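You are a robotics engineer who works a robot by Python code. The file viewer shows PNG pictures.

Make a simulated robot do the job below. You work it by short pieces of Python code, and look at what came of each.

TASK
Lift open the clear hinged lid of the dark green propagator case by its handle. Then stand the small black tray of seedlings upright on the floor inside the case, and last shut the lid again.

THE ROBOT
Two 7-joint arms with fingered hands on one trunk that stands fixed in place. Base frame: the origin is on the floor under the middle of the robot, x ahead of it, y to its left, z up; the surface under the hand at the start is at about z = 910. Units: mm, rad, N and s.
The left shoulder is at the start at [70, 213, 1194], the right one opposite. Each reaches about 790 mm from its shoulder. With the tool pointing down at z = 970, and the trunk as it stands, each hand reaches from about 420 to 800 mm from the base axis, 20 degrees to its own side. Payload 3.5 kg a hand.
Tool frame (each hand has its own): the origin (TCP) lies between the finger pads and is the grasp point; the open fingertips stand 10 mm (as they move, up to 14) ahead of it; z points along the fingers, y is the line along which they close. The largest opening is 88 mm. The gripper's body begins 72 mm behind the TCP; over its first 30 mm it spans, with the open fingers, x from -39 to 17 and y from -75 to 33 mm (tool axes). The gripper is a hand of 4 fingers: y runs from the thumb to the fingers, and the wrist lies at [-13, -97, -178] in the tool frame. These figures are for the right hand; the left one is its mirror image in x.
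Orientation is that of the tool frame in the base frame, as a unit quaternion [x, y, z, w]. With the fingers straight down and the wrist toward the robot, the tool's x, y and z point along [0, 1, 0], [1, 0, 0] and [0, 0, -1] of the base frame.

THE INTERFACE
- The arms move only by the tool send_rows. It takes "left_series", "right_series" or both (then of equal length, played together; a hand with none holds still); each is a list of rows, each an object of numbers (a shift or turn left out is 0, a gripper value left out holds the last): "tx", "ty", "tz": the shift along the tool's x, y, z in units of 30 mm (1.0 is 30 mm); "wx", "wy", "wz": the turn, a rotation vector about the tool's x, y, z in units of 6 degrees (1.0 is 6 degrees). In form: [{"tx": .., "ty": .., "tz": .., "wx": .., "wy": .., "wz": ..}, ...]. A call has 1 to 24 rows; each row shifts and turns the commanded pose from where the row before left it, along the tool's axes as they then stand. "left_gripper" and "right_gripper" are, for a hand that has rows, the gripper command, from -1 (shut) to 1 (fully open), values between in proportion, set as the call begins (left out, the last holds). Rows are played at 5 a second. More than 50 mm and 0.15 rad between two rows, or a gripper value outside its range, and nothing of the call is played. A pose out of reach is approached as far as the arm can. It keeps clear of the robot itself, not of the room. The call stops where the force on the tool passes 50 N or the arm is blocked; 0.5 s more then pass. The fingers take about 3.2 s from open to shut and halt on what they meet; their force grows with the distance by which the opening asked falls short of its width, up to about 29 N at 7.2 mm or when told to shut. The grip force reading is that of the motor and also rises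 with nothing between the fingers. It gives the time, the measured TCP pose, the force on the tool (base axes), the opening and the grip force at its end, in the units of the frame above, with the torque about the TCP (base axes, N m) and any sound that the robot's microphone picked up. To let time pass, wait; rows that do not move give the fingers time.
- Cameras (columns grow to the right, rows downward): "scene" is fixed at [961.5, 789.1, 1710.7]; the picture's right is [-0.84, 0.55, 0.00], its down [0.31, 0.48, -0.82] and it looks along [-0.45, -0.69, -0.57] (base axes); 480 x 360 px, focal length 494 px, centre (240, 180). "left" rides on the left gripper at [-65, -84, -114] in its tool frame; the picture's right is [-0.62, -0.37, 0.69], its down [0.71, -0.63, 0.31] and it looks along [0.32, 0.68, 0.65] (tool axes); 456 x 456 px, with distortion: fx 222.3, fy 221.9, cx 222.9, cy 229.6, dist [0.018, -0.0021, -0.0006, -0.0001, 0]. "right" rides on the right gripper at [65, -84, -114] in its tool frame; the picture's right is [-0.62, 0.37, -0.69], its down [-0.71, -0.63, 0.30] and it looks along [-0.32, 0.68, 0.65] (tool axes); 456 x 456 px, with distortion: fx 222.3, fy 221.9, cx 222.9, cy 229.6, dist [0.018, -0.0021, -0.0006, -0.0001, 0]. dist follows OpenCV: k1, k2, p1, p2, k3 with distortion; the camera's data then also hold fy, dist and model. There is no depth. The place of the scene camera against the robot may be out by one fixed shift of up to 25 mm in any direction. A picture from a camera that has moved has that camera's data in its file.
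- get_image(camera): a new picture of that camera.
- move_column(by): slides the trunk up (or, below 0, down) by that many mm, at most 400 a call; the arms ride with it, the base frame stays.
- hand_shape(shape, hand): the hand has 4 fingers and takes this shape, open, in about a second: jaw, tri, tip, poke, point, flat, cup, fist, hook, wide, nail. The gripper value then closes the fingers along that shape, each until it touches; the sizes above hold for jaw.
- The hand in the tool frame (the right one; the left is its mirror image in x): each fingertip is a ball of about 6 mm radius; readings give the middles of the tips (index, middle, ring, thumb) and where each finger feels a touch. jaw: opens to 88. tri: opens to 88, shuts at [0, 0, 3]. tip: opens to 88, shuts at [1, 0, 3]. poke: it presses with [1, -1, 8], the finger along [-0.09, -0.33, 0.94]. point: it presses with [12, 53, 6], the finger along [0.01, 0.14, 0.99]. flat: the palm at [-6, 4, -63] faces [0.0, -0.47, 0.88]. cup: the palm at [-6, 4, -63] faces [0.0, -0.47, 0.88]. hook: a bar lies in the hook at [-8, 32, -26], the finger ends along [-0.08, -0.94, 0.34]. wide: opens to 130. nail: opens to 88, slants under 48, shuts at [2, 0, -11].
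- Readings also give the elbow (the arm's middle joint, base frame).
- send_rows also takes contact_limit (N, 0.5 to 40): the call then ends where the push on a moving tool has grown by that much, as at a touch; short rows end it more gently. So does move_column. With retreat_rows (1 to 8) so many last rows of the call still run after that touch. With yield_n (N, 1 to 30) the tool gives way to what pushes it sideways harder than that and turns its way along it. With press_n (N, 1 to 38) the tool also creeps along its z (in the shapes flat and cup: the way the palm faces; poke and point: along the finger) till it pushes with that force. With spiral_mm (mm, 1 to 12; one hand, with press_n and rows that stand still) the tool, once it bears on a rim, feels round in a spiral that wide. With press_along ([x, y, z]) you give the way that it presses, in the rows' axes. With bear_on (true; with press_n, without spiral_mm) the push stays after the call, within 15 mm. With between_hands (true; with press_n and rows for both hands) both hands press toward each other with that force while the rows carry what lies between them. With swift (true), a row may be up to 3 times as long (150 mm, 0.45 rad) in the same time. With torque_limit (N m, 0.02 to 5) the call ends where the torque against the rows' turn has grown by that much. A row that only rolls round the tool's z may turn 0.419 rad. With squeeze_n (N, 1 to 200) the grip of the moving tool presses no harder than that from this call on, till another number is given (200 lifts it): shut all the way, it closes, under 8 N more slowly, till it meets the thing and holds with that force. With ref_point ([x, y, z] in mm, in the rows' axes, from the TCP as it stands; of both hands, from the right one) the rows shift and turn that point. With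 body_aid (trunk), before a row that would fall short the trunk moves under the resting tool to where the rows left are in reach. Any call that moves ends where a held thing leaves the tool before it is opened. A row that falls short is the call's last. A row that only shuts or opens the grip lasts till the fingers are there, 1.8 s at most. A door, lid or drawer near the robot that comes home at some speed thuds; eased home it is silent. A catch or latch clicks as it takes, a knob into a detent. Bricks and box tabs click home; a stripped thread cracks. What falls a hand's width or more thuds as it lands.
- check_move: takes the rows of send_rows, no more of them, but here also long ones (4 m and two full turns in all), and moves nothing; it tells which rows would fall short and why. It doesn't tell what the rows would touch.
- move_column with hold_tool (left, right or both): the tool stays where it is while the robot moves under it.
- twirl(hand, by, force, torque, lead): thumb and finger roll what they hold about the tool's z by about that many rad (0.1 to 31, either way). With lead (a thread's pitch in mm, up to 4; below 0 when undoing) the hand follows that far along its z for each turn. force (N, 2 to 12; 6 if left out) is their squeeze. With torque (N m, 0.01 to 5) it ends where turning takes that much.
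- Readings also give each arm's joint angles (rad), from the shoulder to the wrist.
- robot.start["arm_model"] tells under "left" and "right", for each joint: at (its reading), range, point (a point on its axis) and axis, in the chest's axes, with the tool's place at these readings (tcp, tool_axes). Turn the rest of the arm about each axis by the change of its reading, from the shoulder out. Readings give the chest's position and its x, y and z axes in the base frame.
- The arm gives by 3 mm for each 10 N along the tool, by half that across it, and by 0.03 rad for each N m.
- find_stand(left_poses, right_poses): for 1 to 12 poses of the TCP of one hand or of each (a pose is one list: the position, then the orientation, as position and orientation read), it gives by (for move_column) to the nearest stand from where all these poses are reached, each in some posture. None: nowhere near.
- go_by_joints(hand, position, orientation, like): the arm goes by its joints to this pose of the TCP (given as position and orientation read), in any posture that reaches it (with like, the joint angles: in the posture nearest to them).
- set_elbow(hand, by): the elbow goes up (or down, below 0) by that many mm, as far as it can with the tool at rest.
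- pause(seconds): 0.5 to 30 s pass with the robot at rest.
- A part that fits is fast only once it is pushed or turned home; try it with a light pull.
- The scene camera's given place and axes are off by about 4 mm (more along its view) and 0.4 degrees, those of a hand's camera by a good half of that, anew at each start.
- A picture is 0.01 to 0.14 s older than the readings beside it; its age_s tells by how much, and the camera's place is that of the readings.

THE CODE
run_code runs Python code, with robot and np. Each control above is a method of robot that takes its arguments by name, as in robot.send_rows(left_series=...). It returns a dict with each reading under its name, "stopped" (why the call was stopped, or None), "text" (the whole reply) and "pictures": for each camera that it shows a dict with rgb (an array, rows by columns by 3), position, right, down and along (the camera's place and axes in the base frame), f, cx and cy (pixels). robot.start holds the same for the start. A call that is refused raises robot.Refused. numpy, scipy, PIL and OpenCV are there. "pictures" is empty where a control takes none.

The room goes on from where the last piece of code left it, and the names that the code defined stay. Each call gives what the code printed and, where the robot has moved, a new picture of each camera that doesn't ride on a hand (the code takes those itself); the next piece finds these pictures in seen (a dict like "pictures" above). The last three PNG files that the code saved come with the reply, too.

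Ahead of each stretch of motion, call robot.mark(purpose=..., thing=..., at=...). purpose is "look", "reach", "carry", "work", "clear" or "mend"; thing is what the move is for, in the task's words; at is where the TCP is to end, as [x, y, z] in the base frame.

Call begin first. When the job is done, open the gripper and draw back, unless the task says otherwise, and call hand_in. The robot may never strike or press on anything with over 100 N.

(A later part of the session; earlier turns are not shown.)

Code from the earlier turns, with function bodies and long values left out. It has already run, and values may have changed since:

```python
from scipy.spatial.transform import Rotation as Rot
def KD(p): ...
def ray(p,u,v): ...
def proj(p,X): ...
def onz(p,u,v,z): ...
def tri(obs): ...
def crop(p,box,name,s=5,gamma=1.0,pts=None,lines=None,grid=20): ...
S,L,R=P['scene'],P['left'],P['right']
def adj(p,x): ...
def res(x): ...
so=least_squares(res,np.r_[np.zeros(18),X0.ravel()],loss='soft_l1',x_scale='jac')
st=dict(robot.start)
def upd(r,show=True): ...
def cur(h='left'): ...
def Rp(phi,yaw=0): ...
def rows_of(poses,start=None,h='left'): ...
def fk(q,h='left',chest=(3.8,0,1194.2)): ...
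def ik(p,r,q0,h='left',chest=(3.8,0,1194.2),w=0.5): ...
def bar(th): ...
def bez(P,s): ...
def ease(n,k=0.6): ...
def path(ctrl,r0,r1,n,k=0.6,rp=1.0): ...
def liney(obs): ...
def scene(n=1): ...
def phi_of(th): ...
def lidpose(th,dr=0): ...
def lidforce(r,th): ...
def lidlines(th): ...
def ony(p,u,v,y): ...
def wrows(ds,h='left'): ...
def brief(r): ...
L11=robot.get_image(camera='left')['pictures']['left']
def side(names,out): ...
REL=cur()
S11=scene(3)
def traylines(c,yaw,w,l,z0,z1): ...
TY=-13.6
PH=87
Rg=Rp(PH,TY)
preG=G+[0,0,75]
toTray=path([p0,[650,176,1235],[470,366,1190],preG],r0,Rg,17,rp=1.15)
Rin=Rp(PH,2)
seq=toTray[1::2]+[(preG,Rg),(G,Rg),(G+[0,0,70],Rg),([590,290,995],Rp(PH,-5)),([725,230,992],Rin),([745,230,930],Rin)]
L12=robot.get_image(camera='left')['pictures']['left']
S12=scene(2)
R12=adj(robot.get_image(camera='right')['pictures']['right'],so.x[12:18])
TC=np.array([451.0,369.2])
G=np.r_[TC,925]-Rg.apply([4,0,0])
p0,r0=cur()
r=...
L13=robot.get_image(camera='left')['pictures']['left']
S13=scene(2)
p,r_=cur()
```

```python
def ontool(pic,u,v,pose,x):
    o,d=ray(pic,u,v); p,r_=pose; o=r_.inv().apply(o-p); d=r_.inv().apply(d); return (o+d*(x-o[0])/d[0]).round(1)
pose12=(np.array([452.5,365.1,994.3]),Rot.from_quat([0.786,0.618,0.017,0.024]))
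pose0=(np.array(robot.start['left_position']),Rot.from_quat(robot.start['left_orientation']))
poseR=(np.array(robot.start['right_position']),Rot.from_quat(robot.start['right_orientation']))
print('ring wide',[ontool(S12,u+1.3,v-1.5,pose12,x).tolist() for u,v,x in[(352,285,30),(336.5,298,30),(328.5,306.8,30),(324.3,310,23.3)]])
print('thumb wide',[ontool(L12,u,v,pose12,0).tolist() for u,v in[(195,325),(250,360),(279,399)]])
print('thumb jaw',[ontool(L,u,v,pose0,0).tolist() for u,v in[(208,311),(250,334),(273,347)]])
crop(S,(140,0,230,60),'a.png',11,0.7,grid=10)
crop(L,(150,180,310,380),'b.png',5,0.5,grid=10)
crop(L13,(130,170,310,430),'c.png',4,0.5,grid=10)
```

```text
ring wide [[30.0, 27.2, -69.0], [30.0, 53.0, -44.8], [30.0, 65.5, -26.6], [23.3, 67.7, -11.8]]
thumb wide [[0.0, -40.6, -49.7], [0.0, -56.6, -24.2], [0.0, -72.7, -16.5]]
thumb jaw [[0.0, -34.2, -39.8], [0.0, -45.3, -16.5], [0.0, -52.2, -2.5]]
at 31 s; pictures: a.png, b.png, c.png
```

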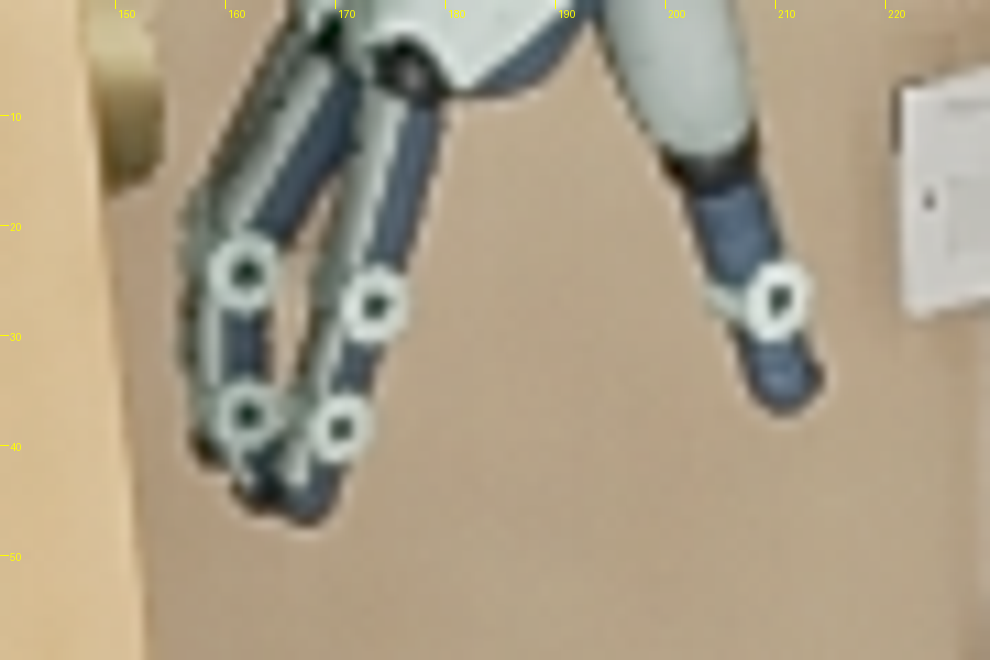

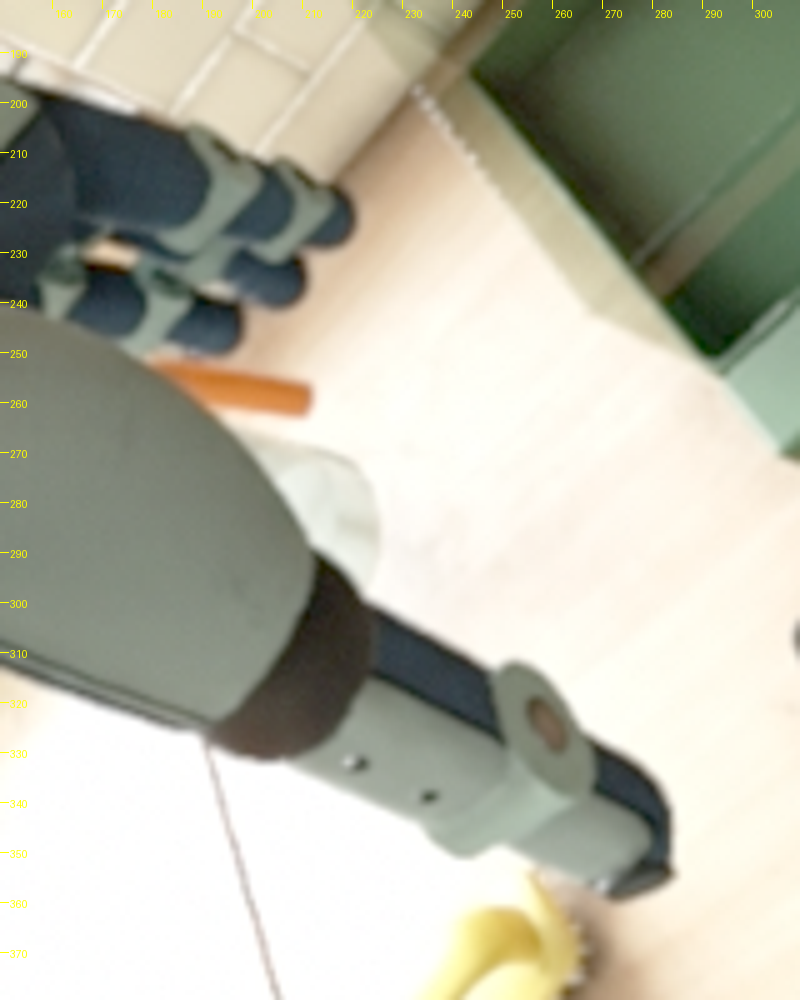

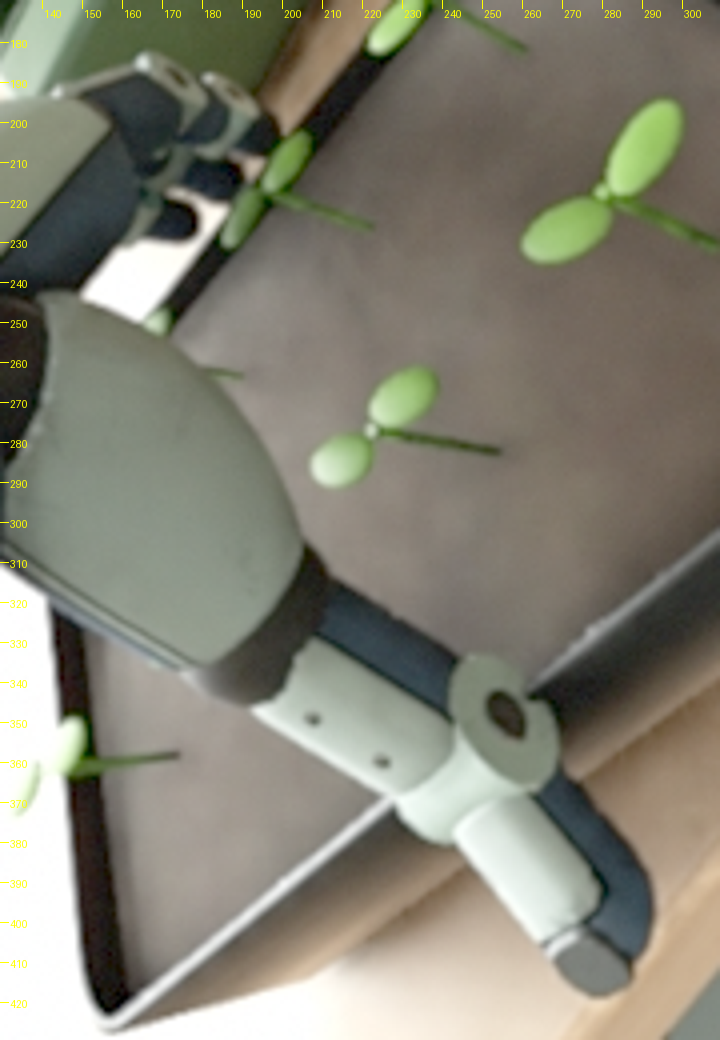

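```python
p,r_=cur()
for z in(947,949.5):
    print(z,[r_.inv().apply(onz(L13,u,v,z)-p).round(1).tolist() for u,v in[(255.5,136),(215,183.5),(390,238),(290,315),(200,396),(270,133.5),(385,214),(150,410)]])
print('leaf check',tri([(L13,281,218),(L12,342.5,255.5)]),tri([(L13,222,276.5),(L12,293,298)]),tri([(L13,236,167),(L12,294.5,208.5)]))
print('corner',tri([(L13,262,131),(L12,310.5,176)]),tri([(L13,153,431),(L12,229,418)]))
```

```text
947 [[-76.3, 59.4, -12.5], [-30.7, 63.3, -12.2], [-74.8, -51.4, -15.6], [-24.9, -50.2, -15.4], [44.6, -52.8, -15.2], [-82.7, 47.5, -12.8], [-80.6, -43.5, -15.4], [93.7, -40.2, -14.7]]
949.5 [[-76.0, 55.7, -15.1], [-31.6, 59.5, -14.8], [-74.6, -52.2, -18.1], [-26.0, -51.1, -17.9], [41.7, -53.5, -17.8], [-82.3, 44.1, -15.4], [-80.2, -44.6, -17.9], [89.6, -41.3, -17.3]]
leaf check (array([413.5, 317.6, 965.9]), [1.0, 0.7]) (array([421.8, 356.4, 968.1]), [0.4, 0.3]) (array([464.4, 305. , 964.8]), [0.9, 0.7])
corner (array([483.5, 272.6, 948.4]), [1.3, 1.0]) (array([417.5, 461. , 950.8]), [0.4, 0.3])
at 31 s; pictures: none, as the robot has not moved
```

```python
Rg2=Rp(89,TY)
G2=G+Rg2.apply([0,-4.5,0]); G2[2]=929
robot.mark(purpose='reach',thing='small black tray of seedlings',at=[float(a) for a in G2])
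r=upd(robot.send_rows(left_series=rows_of(path([G,G2],Rg,Rg2,2),start=(G,Rg))+[{}])); brief(r); print(G2)
if r['stopped'] is None and np.linalg.norm(r['left_wrist_force'])<6:
    r=upd(robot.send_rows(left_series=[{}],left_gripper=-1,squeeze_n=20)); brief(r)
L14=robot.get_image(camera='left')['pictures']['left']
crop(L14,(0,0,456,456),'a.png',2,0.7)
S14=scene(2); p,r_=cur()
crop(S14,(270,190,450,360),'b.png',5,0.6,grid=10)
```

```text
{'stopped': None, 't': 32.2, 'left_position': [445.6, 366.9, 931.6], 'left_orientation': [0.785, 0.619, 0.002, 0.0], 'left_wrist_force': [-1.0, -0.4, 3.6], 'left_wrist_torque': [0.07, 0.19, 0.01], 'left_finger_gap': 129.4, 'left_grasp_force': 0.0, 'left_joint angles': [2.388, 0.367, -0.607, 2.061, -0.668, 0.171, -0.843], 'left_elbow': [274.5, 335.7, 1374.8]}
None 32.2 [445.6, 366.9, 931.6] F [-1.0, -0.4, 3.6] None T [0.07, 0.19, 0.01] gap 129.4 [[-4.8, 70.1, -12.4], [8.6, 70.9, -11.6], [23.7, 71.5, -14.0], [-0.7, -71.0, -12.5]] [None, None, None, [-1.6, -50.9, -18.4]] []
[445.6862732  366.37013435 929.        ]
{'stopped': None, 't': 33.4, 'left_position': [445.7, 366.5, 931.1], 'left_orientation': [0.785, 0.619, 0.004, 0.004], 'left_wrist_force': [-1.9, -1.2, 5.8], 'left_wrist_torque': [0.05, 0.13, 0.03], 'left_finger_gap': 122.5, 'left_grasp_force': 4.6, 'left_joint angles': [2.386, 0.375, -0.607, 2.063, -0.674, 0.18, -0.852], 'left_elbow': [272.7, 334.0, 1370.9]}
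None 33.4 [445.7, 366.5, 931.1] F [-1.9, -1.2, 5.8] [-1.73, -0.11, 5.07] T [0.05, 0.13, 0.03] gap 122.5 [[-4.3, 66.3, -8.5], [9.0, 64.3, -5.9], [22.5, 65.9, -8.6], [-0.8, -68.9, -10.6]] [[-5.6, 59.2, -17.7], [9.4, 59.0, -5.9], [22.5, 58.8, -18.2], [0.4, -51.2, -18.7]] []
at 33 s; pictures: scene, a.png, b.png
```

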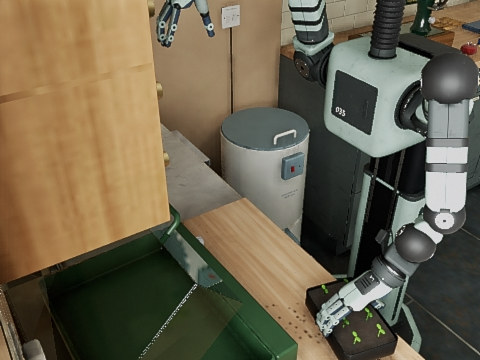

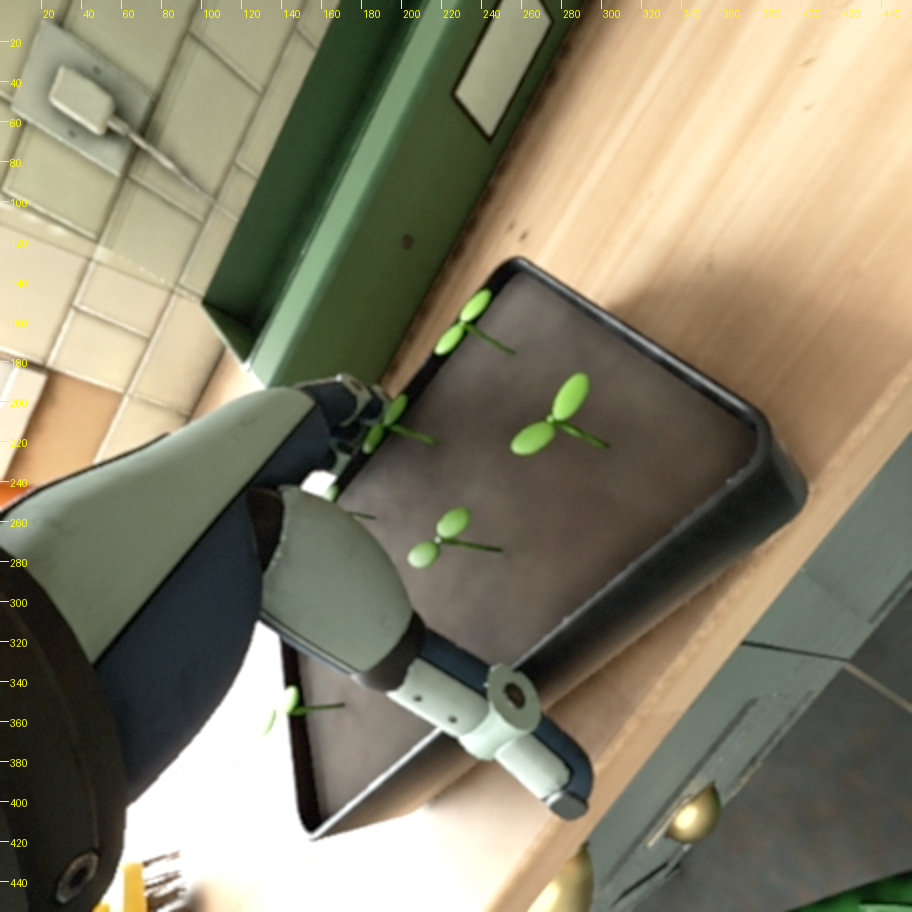

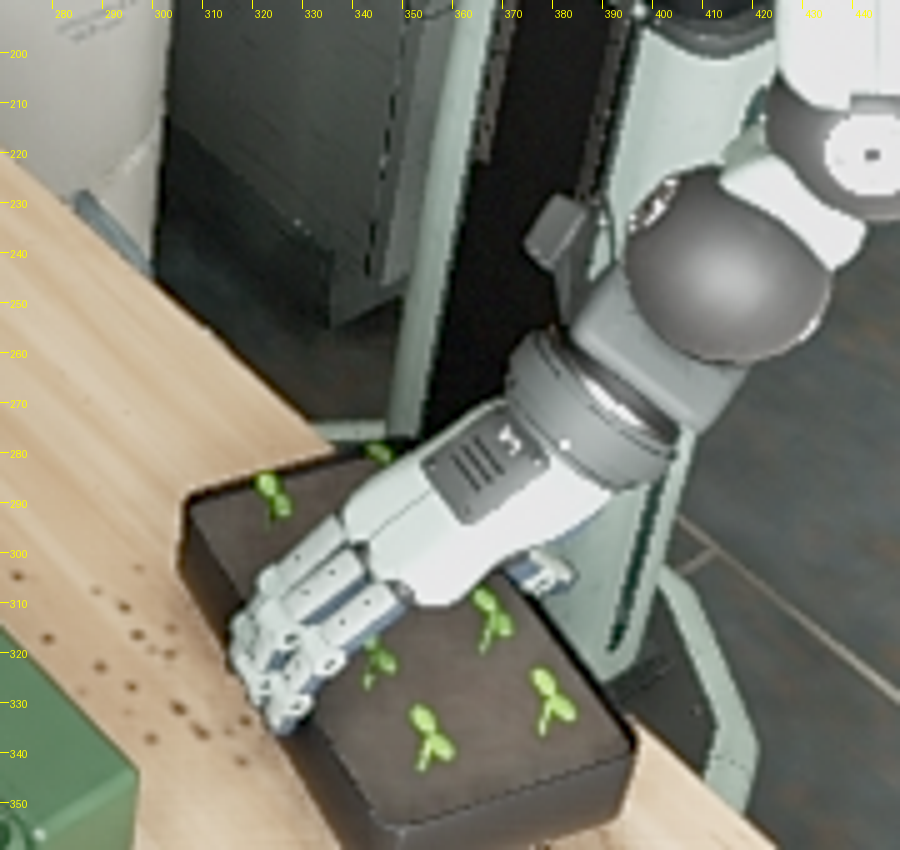

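```python
r=upd(robot.pause(seconds=1.0)); brief(r)
```

```text
{'stopped': None, 't': 34.4, 'left_position': [445.4, 365.4, 930.6], 'left_orientation': [0.785, 0.62, 0.004, 0.004], 'left_wrist_force': [-1.4, -0.2, 5.6], 'left_wrist_torque': [0.06, 0.12, 0.07], 'left_finger_gap': 122.7, 'left_grasp_force': 4.8, 'left_joint angles': [2.386, 0.374, -0.607, 2.063, -0.672, 0.182, -0.85], 'left_elbow': [271.0, 332.0, 1375.1]}
None 34.4 [445.4, 365.4, 930.6] F [-1.4, -0.2, 5.6] [-1.24, -0.34, 5.43] T [0.06, 0.12, 0.07] gap 122.7 [[-4.3, 66.3, -8.5], [9.0, 64.3, -5.9], [22.5, 65.9, -8.6], [-0.8, -68.9, -10.6]] [[-5.1, 59.0, -18.2], [8.8, 58.6, -5.5], [23.4, 59.3, -17.4], [0.3, -50.7, -18.8]] []
at 34 s; pictures: scene
```

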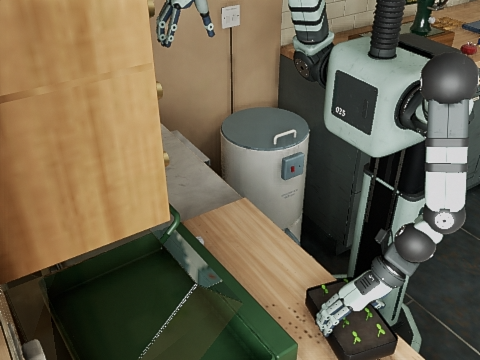

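```python
robot.mark(purpose='carry',thing='small black tray of seedlings',at=[float(a) for a in G2+[0,0,6]])
r=upd(robot.send_rows(left_series=wrows([[0,0,2]]*3+[[0,0,0]]*3),left_gripper=-1)); brief(r)
L15=robot.get_image(camera='left')['pictures']['left']
crop(L15,(0,0,456,456),'a.png',2,0.7)
```

```text
{'stopped': None, 't': 36.1, 'left_position': [445.1, 367.0, 934.5], 'left_orientation': [0.785, 0.619, 0.005, 0.004], 'left_wrist_force': [1.0, -1.3, 2.5], 'left_wrist_torque': [-0.02, -0.09, 0.01], 'left_finger_gap': 115.4, 'left_grasp_force': 10.2, 'left_joint angles': [2.403, 0.37, -0.616, 2.072, -0.677, 0.173, -0.853], 'left_elbow': [272.6, 339.2, 1376.8]}
None 36.1 [445.1, 367.0, 934.5] F [1.0, -1.3, 2.5] [1.14, -0.32, 1.03] T [-0.02, -0.09, 0.01] gap 115.4 [[-5.0, 62.2, -7.2], [9.0, 62.3, -3.8], [23.1, 63.2, -7.6], [-0.9, -63.1, -6.3]] [[-4.8, 58.2, -14.3], [9.3, 57.6, -4.7], None, [1.2, -51.6, -15.4]] []
at 36 s; pictures: scene, a.png
```

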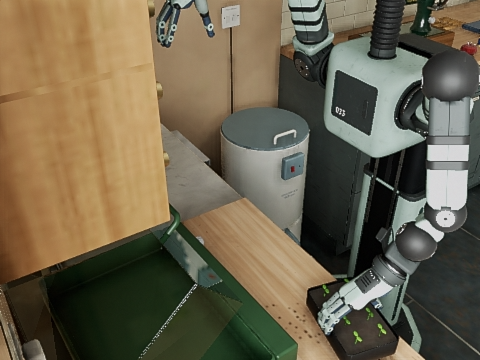

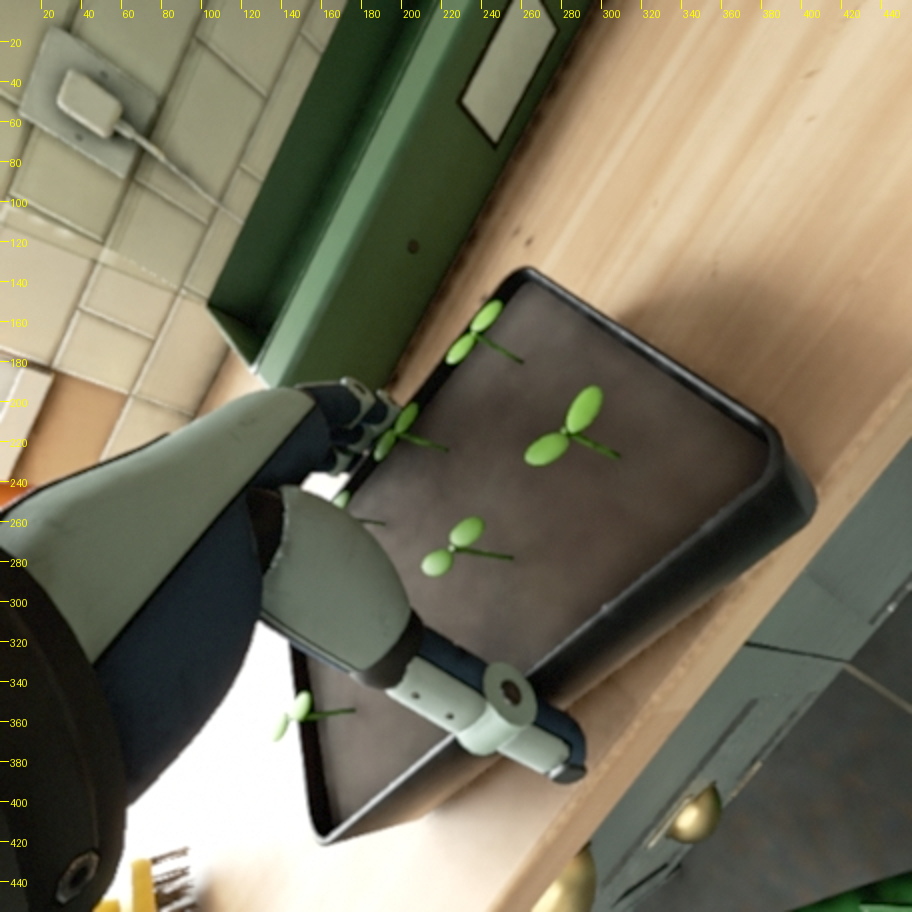

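```python
robot.mark(purpose='carry',thing='small black tray of seedlings',at=[float(a) for a in G2+[0,0,18]])
r=upd(robot.send_rows(left_series=wrows([[0,0,2]]*6+[[0,0,0]]*3))); brief(r)
L16=robot.get_image(camera='left')['pictures']['left']
crop(L16,(0,0,456,456),'a.png',2,0.7)
S16=scene(2)
crop(S16,(270,190,450,360),'b.png',5,0.6,grid=10)
```

```text
{'stopped': None, 't': 38.2, 'left_position': [444.2, 367.2, 947.4], 'left_orientation': [0.785, 0.619, 0.004, 0.004], 'left_wrist_force': [0.0, -0.3, -4.0], 'left_wrist_torque': [0.04, 0.02, 0.03], 'left_finger_gap': 106.7, 'left_grasp_force': 20.6, 'left_joint angles': [2.442, 0.353, -0.634, 2.086, -0.674, 0.148, -0.843], 'left_elbow': [264.5, 331.9, 1385.8]}
None 38.2 [444.2, 367.2, 947.4] F [0.0, -0.3, -4.0] [0.21, 0.06, -3.98] T [0.04, 0.02, 0.03] gap 106.7 [[-4.2, 59.9, -4.0], [9.0, 58.8, -1.3], [22.9, 58.8, -4.8], [-0.7, -60.5, -4.3]] [[-5.1, 55.1, -10.4], [9.3, 54.9, -0.7], [22.7, 54.8, -8.0], [-0.6, -55.4, -12.1]] []
at 38 s; pictures: scene, a.png, b.png
```

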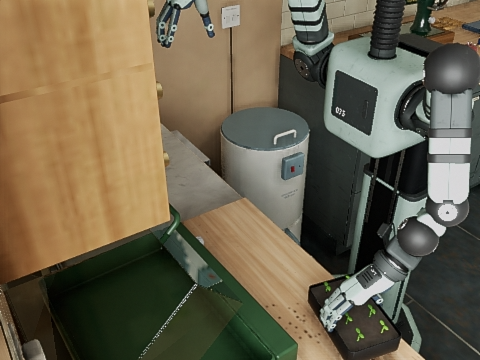

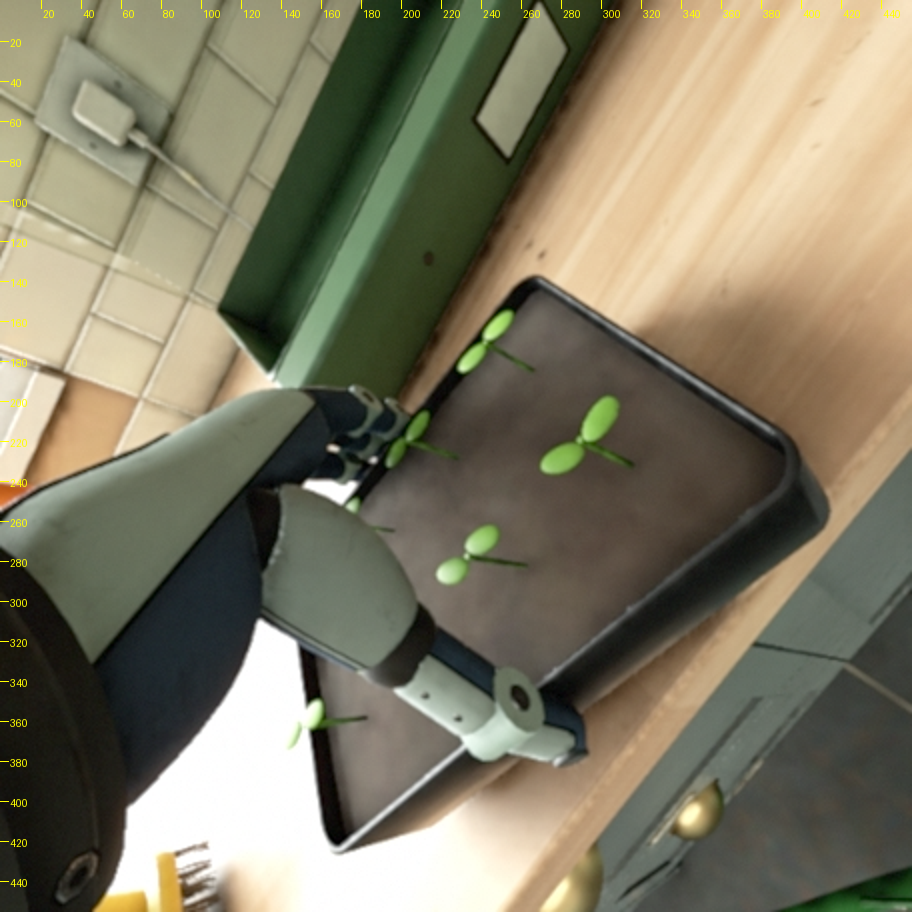

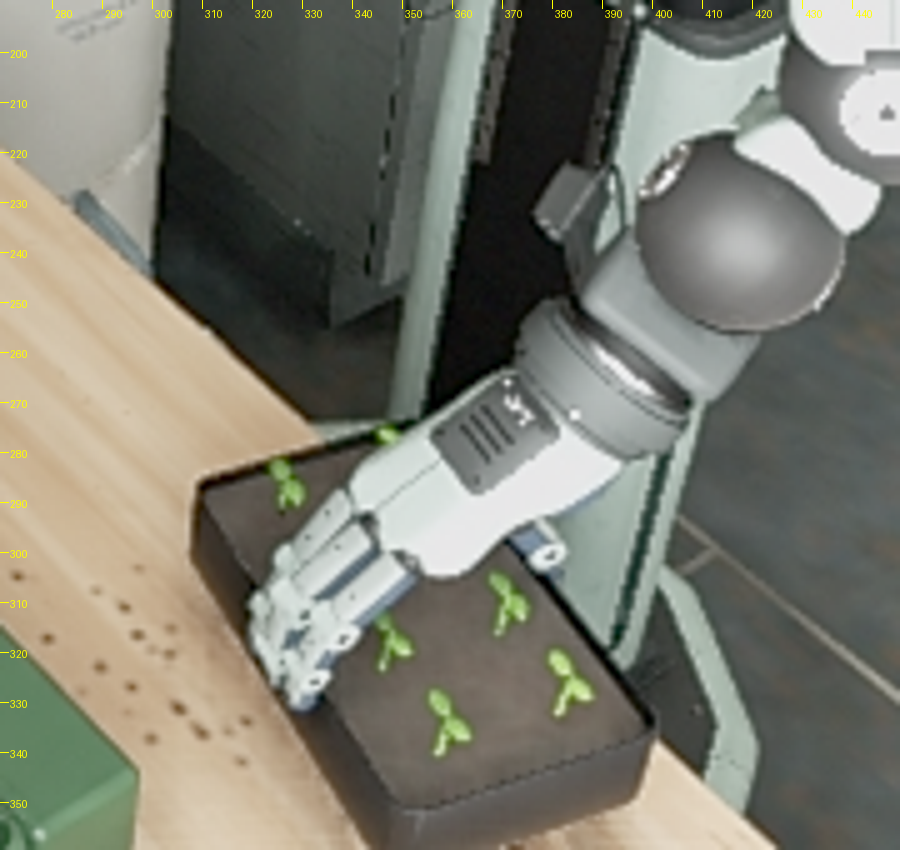

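```python
Rin=Rp(88.5,2)
p0,r0=cur()
E1=np.array([680,228,1007.])
poses=path([p0,[444,367,1025],[450,345,1012],[560,228,1009],E1],r0,Rin,20,k=0.8)
for a,b in poses:
    c=a+b.apply([[x,y,27] for x in(-82,88) for y in(-56,56)]); print(a.round(),round(c[:,0].max()),round(c[:,2].min()))
print(robot.check_move(left_series=rows_of(poses))['text'])
robot.mark(purpose='carry',thing='small black tray of seedlings',at=[748.,228.,945.])
r=upd(robot.send_rows(left_series=rows_of(poses))); brief(r)
L17=robot.get_image(camera='left')['pictures']['left']
crop(L17,(0,0,456,456),'a.png',2,0.7)
S17=scene(2)
crop(S17,(130,160,380,360),'b.png',4,0.6,grid=10)
R17=adj(robot.get_image(camera='right')['pictures']['right'],so.x[12:18])
crop(R17,(0,0,220,300),'c.png',4,0.6)
```

```text
[444. 367. 953.] 519 925
[444. 367. 961.] 519 933
[445. 366. 973.] 519 945
[447. 362. 987.] 520 959
[453. 353. 999.] 525 971
[ 465.  340. 1006.] 535 978
[ 479.  326. 1009.] 548 981
[ 495.  311. 1010.] 563 982
[ 512.  297. 1011.] 578 983
[ 530.  284. 1010.] 595 982
[ 549.  271. 1010.] 613 982
[ 568.  260. 1010.] 630 981
[ 588.  250. 1009.] 648 981
[ 606.  243. 1009.] 665 980
[ 624.  237. 1008.] 682 980
[ 640.  232. 1008.] 697 979
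[ 655.  230. 1007.] 712 979
[ 666.  229. 1007.] 725 979
[ 675.  228. 1007.] 734 979
[ 680.  228. 1007.] 740 979
every row is in reach
left fingertips at the last pose, as now bent (base frame): [[741.0, 224.0, 1013.0], [739.0, 238.0, 1010.0], [739.0, 252.0, 1014.0], [620.0, 224.0, 1010.0]]
{'stopped': None, 't': 42.6, 'left_position': [680.5, 227.1, 1007.2], 'left_orientation': [0.695, 0.718, 0.011, 0.012], 'left_wrist_force': [-1.1, -0.4, -3.5], 'left_wrist_torque': [-0.04, 0.04, -0.02], 'left_finger_gap': 106.6, 'left_grasp_force': 19.5, 'left_joint angles': [2.19, -0.073, -0.223, 1.3, -0.206, -0.204, 0.155], 'left_elbow': [326.9, 199.1, 1341.2]}
None 42.6 [680.5, 227.1, 1007.2] F [-1.1, -0.4, -3.5] None T [-0.04, 0.04, -0.02] gap 106.6 [[-5.4, 59.4, -4.2], [8.1, 57.6, -1.0], [23.0, 58.1, -3.2], [-1.3, -59.6, -3.4]] [[-5.1, 54.9, -10.1], [8.5, 54.7, -0.7], [23.2, 54.7, -7.1], [0.4, -55.6, -12.2]] []
at 43 s; pictures: scene, a.png, b.png, c.png
```

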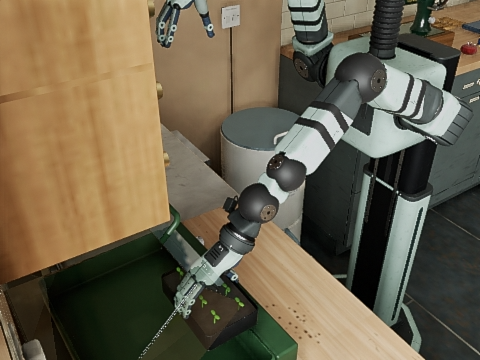

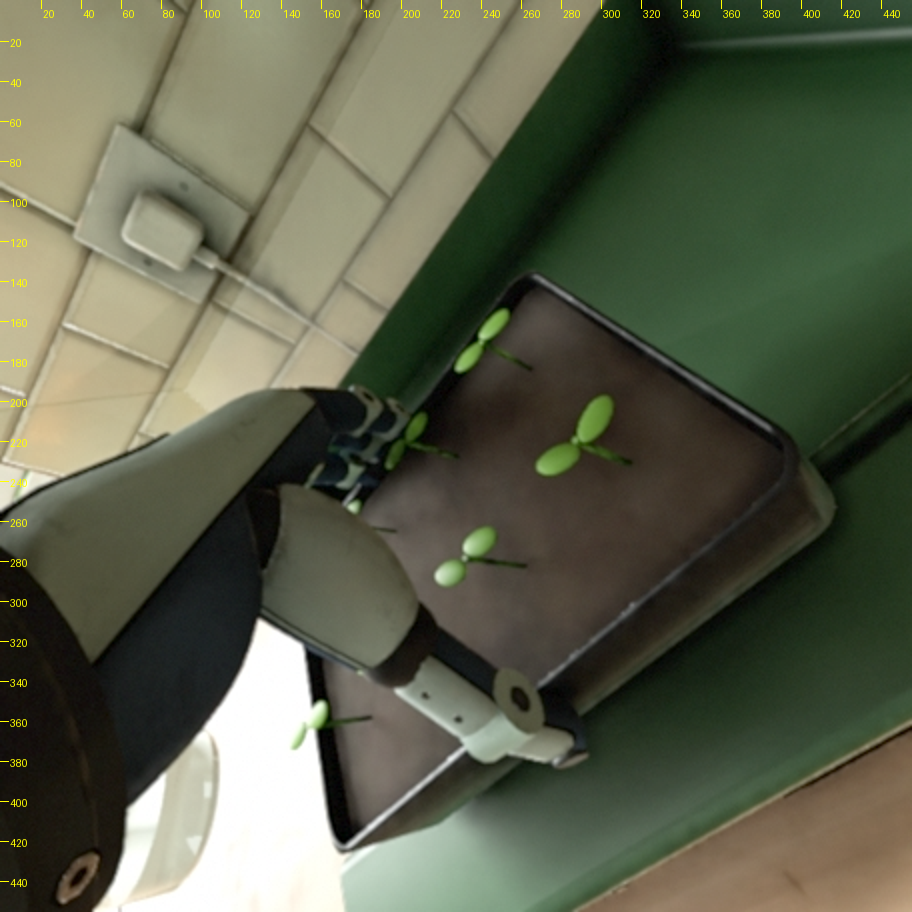

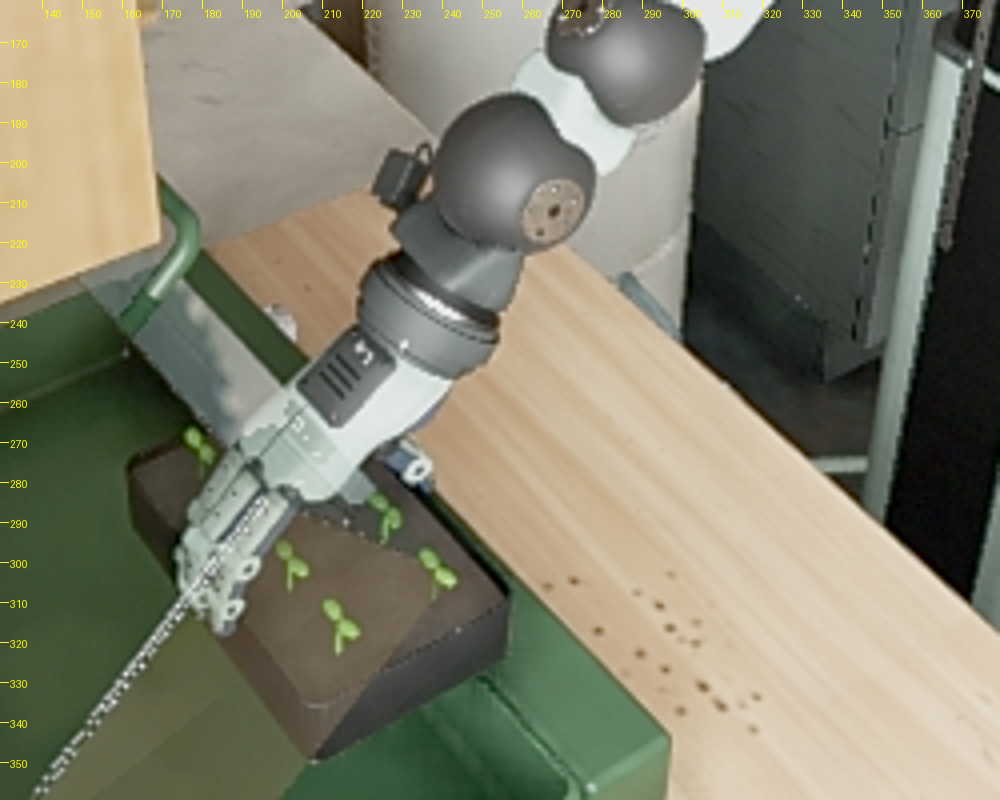

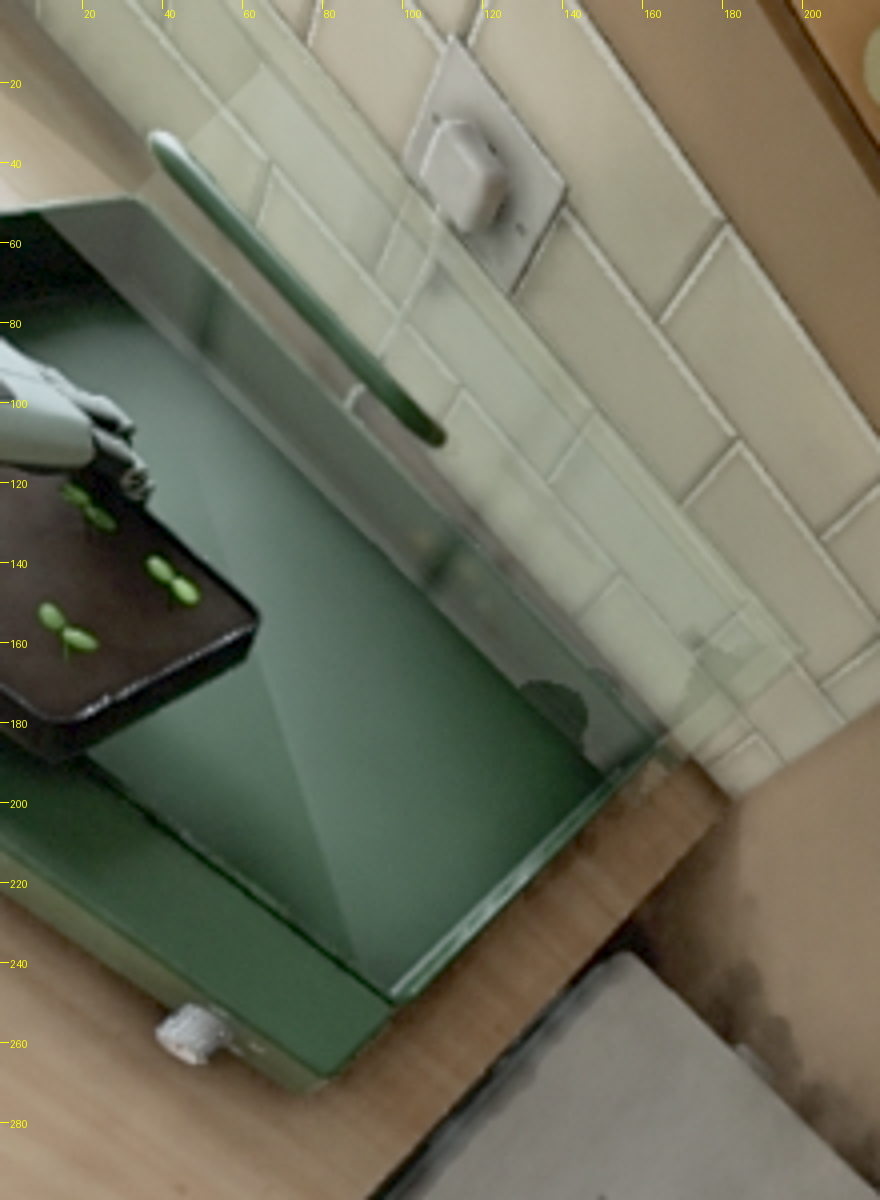

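```python
def lineyaw(obs,yaw=2.0,y0=228):
    Q=Rot.from_euler('z',-yaw,degrees=True); A=[];b=[]
    for p,u,v in obs:
        o,d=ray(p,u,v); o=Q.apply(o-[700,y0,0])+[700,y0,0]; d=Q.apply(d)
        n=np.array([d[2],-d[0]]); n/=np.linalg.norm(n); A.append(n); b.append(n@o[[0,2]])
    A=np.array(A);b=np.array(b); x=np.linalg.lstsq(A,b,rcond=None)[0]; return x.round(1),(A@x-b).round(1)
print('lid edge',lineyaw([(R17,12,55),(R17,107,150),(S11,240.5,302.3)]))
print('inner edge',onz(L17,405,227,967),onz(L17,455,186,967),'seat',onz(L17,455,204,967))
print('floor',tri([(L17,335,22),(R17,151,194)]))
print('rim BR',tri([(L16,108,154),(R17,34,48.5)]))
print('bar',lineyaw([(R17,75,73),(L11,240,252),(S11,171,206)],y0=176))
```

```text
lid edge (array([ 712.9, 1148.3]), array([ 0., -0.,  0.]))
inner edge [650.29983442 137.86409155 967.        ] [651.73817801 108.82874432 967.        ] seat [644.74546722 116.13778276 967.        ]
floor (array([904.2, -11.4, 925.8]), [4.6, 1.7])
rim BR (array([907.2, 389.7, 971.2]), [0.2, 0.3])
bar (array([ 721.7, 1208.4]), array([ 0.6, -0.8, -0.7]))
at 43 s; pictures: none, as the robot has not moved
```

```python
E2=np.array([745,228,957.])
poses=path([E1,[718,228,1005],[737,228,978],E2],Rin,Rin,10,k=0.6)
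for a,b in poses:
    fl=a+b.apply([0,-31,-143]); print(a.round(),round(0.765*(713-fl[0])+0.643*(1148-fl[2])),(a+b.apply([0,-56,27]))[[0,2]].round(),(a+b.apply([0,-68,0]))[[0,2]].round())
robot.mark(purpose='carry',thing='small black tray of seedlings',at=[745.,228.,943.])
r=upd(robot.send_rows(left_series=rows_of(poses,start=(E1,Rin))),False); brief(r)
if r['stopped'] is None and abs(r['left_wrist_force'][2]+4)<2 and abs(r['left_wrist_force'][0])<2:
    Rdn=Rp(89.3,2)
    r=upd(robot.send_rows(left_series=rows_of(path([E2,E2-[0,0,21]],Rin,Rdn,10,k=0),start=(E2,Rin)),contact_limit=4),False); brief(r)
L18=robot.get_image(camera='left')['pictures']['left']
crop(L18,(0,0,456,456),'a.png',2,0.6)
S18=scene(2)
crop(S18,(100,160,350,360),'b.png',4,0.6,grid=10)
```

```text
[ 685.  228. 1007.] 48 [630. 978.] [ 617. 1005.]
[ 692.  228. 1005.] 43 [637. 977.] [ 624. 1004.]
[ 701.  228. 1003.] 38 [646. 974.] [ 633. 1001.]
[711. 228. 998.] 33 [656. 970.] [643. 997.]
[720. 228. 992.] 30 [665. 964.] [652. 990.]
[728. 228. 985.] 29 [673. 956.] [660. 983.]
[735. 228. 976.] 29 [680. 948.] [667. 974.]
[740. 228. 968.] 30 [685. 940.] [672. 966.]
[743. 228. 962.] 32 [688. 933.] [675. 960.]
[745. 228. 957.] 33 [690. 929.] [677. 955.]
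None 45.7 [745.1, 226.3, 958.3] F [0.6, 0.1, -3.8] None T [0.0, -0.02, -0.02] gap 105.9 [[-5.7, 59.0, -3.8], [8.1, 57.6, -1.0], [23.0, 58.1, -3.2], [-1.3, -59.6, -3.4]] [[-6.0, 55.1, -8.3], [9.3, 55.5, -0.9], [23.1, 55.3, -6.6], [0.0, -55.0, -12.1]] []
stopped in row 9 (left hand): the force on the tool changed by as much as was asked; the commanded pose now lies on the row's line, as far along as the tool got 48.1 [746.3, 226.2, 943.9] F [0.1, 0.5, -2.2] None T [0.05, -0.02, 0.06] gap 106.6 [[-5.2, 58.4, -3.8], [8.1, 57.6, -1.0], [23.0, 58.1, -3.2], [-1.6, -61.5, -4.4]] [[-5.4, 54.3, -8.6], [9.3, 55.3, -1.1], [22.7, 54.5, -7.0], [-0.7, -54.9, -11.8]] []
at 48 s; pictures: scene, a.png, b.png
```

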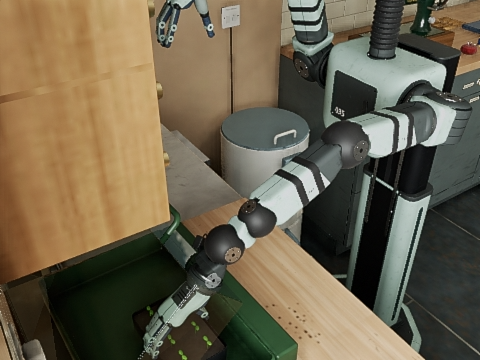

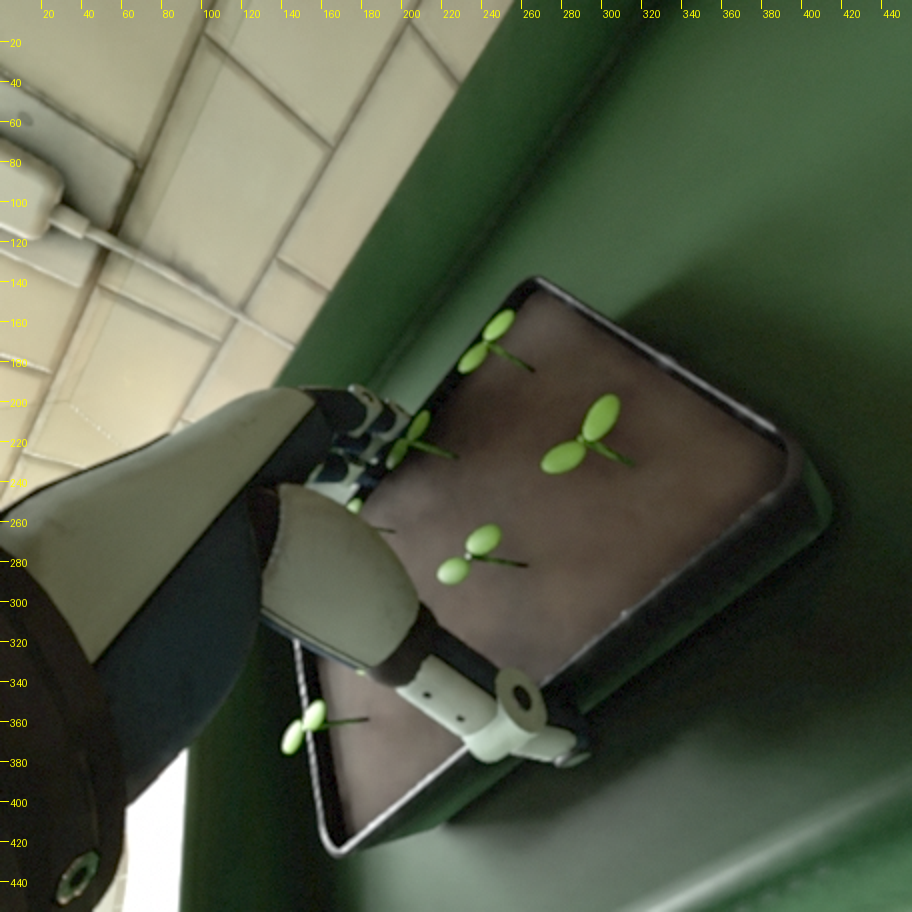

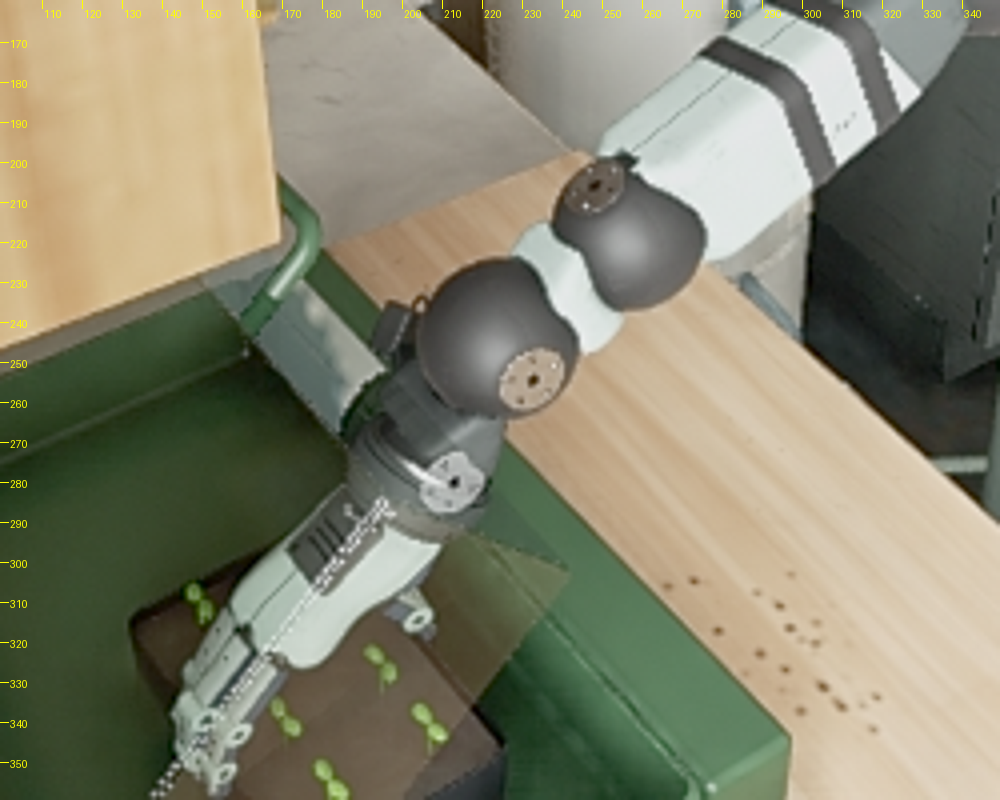

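```python
from scipy.interpolate import PchipInterpolator, CubicSpline
hand_caps=[((70,-12),(66,-27),7),((66,-27),(53,-45),8),((53,-45),(27,-69),8),((-70,-12),(-57,-24),7),((-57,-24),(-41,-50),9),((-41,-50),(-25,-85),15),((20,-72),(-35,-110),15),((-45,-112),(-64,-134),32),((-97,-178),(-97,-178.1),34),((-84,-114),(-84,-114.1),22)]
HP=np.array([[0,*(np.array(a)+(np.array(b)-a)*s),rr] for a,b,rr in hand_caps for s in np.linspace(0,1,8)])
def segd(P,a,b):
    a=np.array(a,float);b=np.array(b,float); s=np.clip((P-a)@(b-a)/((b-a)@(b-a)),0,1); return np.linalg.norm(P-a-s[:,None]*(b-a),axis=1)
OB={'lid':[((713,1148),(785,1228)),((785,1228),(985,1048))],'handle':[((724,1208),(750,1186))],'ledge':[((595,967),(648,967)),((648,967),(648,915))],'tray':[((691,956),(801,956)),((691,956),(691,917)),((801,956),(801,917))],'seedl':[((721,956),(721,977)),((771,956),(771,977))]}
def clear(p,r_):
    W=(p+r_.apply(HP[:,:3]))[:,[0,2]]
    return {k:round(min((segd(W,*s)-HP[:,3]).min() for s in v)) for k,v in OB.items()}
Rh=Rp(28.5,2)
barO=np.array([725,176,1208.5]); gH=barO+Rh.apply([0,0,6]); preH=barO+Rh.apply([0,0,-35])
K=np.array([[746,226.5,943.5,89.3],[741,226.5,965,84],[727,226.5,992,76],[698,224,1018,67],[655,214,1052,56],[628,198,1110,44],[634,184,1180,34],[665,177,1222,29],[*preH,28.5]])
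dd=np.r_[0,np.cumsum(np.linalg.norm(np.diff(K[:,:3],axis=0),axis=1))]
cs=CubicSpline(dd,K,bc_type='natural')
def kp(d): k=cs(d); return k[:3],Rp(k[3],2)
out1=[kp(dd[4]*s) for s in ease(10,0.5)]
out2=[kp(dd[4]+(dd[-1]-dd[4])*s) for s in ease(12,0.5)]
for a,b in out1+out2: print(a.round(),clear(a,b))
print(robot.check_move(left_series=rows_of(out1+out2))['text'])
print(REL[0],REL[1].apply([0,0,1]),gH)
```

```text
[744. 226. 953.] {'lid': 44, 'handle': 85, 'ledge': 19, 'tray': 9, 'seedl': 16}
[741. 227. 965.] {'lid': 43, 'handle': 90, 'ledge': 15, 'tray': 18, 'seedl': 28}
[735. 227. 980.] {'lid': 46, 'handle': 99, 'ledge': 13, 'tray': 29, 'seedl': 34}
[725. 226. 994.] {'lid': 50, 'handle': 103, 'ledge': 15, 'tray': 42, 'seedl': 43}
[ 712.  226. 1007.] {'lid': 50, 'handle': 98, 'ledge': 22, 'tray': 56, 'seedl': 57}
[ 698.  224. 1018.] {'lid': 46, 'handle': 97, 'ledge': 28, 'tray': 70, 'seedl': 74}
[ 683.  222. 1028.] {'lid': 46, 'handle': 94, 'ledge': 34, 'tray': 84, 'seedl': 88}
[ 671.  219. 1037.] {'lid': 41, 'handle': 91, 'ledge': 39, 'tray': 97, 'seedl': 99}
[ 661.  216. 1045.] {'lid': 37, 'handle': 87, 'ledge': 44, 'tray': 107, 'seedl': 109}
[ 655.  214. 1052.] {'lid': 33, 'handle': 85, 'ledge': 49, 'tray': 114, 'seedl': 118}
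[ 648.  211. 1061.] {'lid': 30, 'handle': 83, 'ledge': 56, 'tray': 122, 'seedl': 130}
[ 640.  208. 1073.] {'lid': 26, 'handle': 79, 'ledge': 66, 'tray': 132, 'seedl': 146}
[ 633.  203. 1090.] {'lid': 29, 'handle': 71, 'ledge': 80, 'tray': 144, 'seedl': 158}
[ 628.  198. 1109.] {'lid': 42, 'handle': 62, 'ledge': 96, 'tray': 157, 'seedl': 168}
[ 626.  193. 1130.] {'lid': 60, 'handle': 57, 'ledge': 114, 'tray': 169, 'seedl': 178}
[ 627.  189. 1153.] {'lid': 77, 'handle': 57, 'ledge': 132, 'tray': 181, 'seedl': 187}
[ 632.  185. 1175.] {'lid': 92, 'handle': 62, 'ledge': 151, 'tray': 193, 'seedl': 195}
[ 641.  181. 1197.] {'lid': 103, 'handle': 71, 'ledge': 170, 'tray': 204, 'seedl': 203}
[ 653.  179. 1214.] {'lid': 99, 'handle': 79, 'ledge': 185, 'tray': 213, 'seedl': 208}
[ 668.  177. 1223.] {'lid': 85, 'handle': 81, 'ledge': 193, 'tray': 215, 'seedl': 207}
[ 682.  176. 1225.] {'lid': 71, 'handle': 79, 'ledge': 195, 'tray': 213, 'seedl': 202}
[ 694.  175. 1225.] {'lid': 59, 'handle': 72, 'ledge': 195, 'tray': 210, 'seedl': 198}
every row is in reach
left fingertips at the last pose, as now bent (base frame): [[719.0, 172.0, 1279.0], [721.0, 186.0, 1277.0], [718.0, 200.0, 1278.0], [662.0, 174.0, 1173.0]]
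[ 735.1  176.5 1205.7] [ 0.87797083  0.0038761  -0.47869845] [ 730.26969057  176.18402165 1205.63704744]
at 48 s; pictures: scene
```

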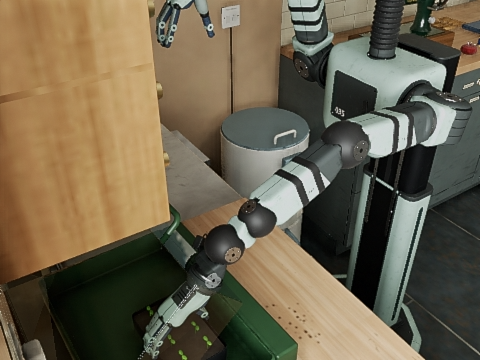

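```python
robot.mark(purpose='clear',thing='small black tray of seedlings',at=[float(a) for a in out1[-1][0]])
r=upd(robot.send_rows(left_series=[{}],left_gripper=1),False); brief(r)
if r['stopped'] is None and r['left_finger_gap']>122 and np.linalg.norm(r['left_wrist_force'])<2.5:
    r=upd(robot.send_rows(left_series=rows_of(out1)),False); brief(r)
L19=robot.get_image(camera='left')['pictures']['left']
crop(L19,(0,0,456,456),'a.png',2,0.6)
S19=scene(2)
crop(S19,(100,160,350,360),'b.png',4,0.6,grid=10)
```

```text
None 49.4 [746.8, 226.4, 943.5] F [0.8, 1.1, -0.6] [-0.45, -0.05, -0.28] T [0.0, -0.01, 0.0] gap 129.3 [[-5.0, 71.2, -12.1], [9.0, 71.0, -10.9], [22.3, 70.8, -13.6], [-0.3, -70.8, -13.7]] None []
None 52.6 [653.6, 213.2, 1053.0] F [-0.3, 0.2, -0.1] None T [0.0, -0.01, 0.01] gap 129.3 [[-5.0, 71.2, -12.1], [9.0, 71.0, -10.9], [22.3, 70.8, -13.6], [-0.3, -70.8, -13.7]] None []
at 53 s; pictures: scene, a.png, b.png
```

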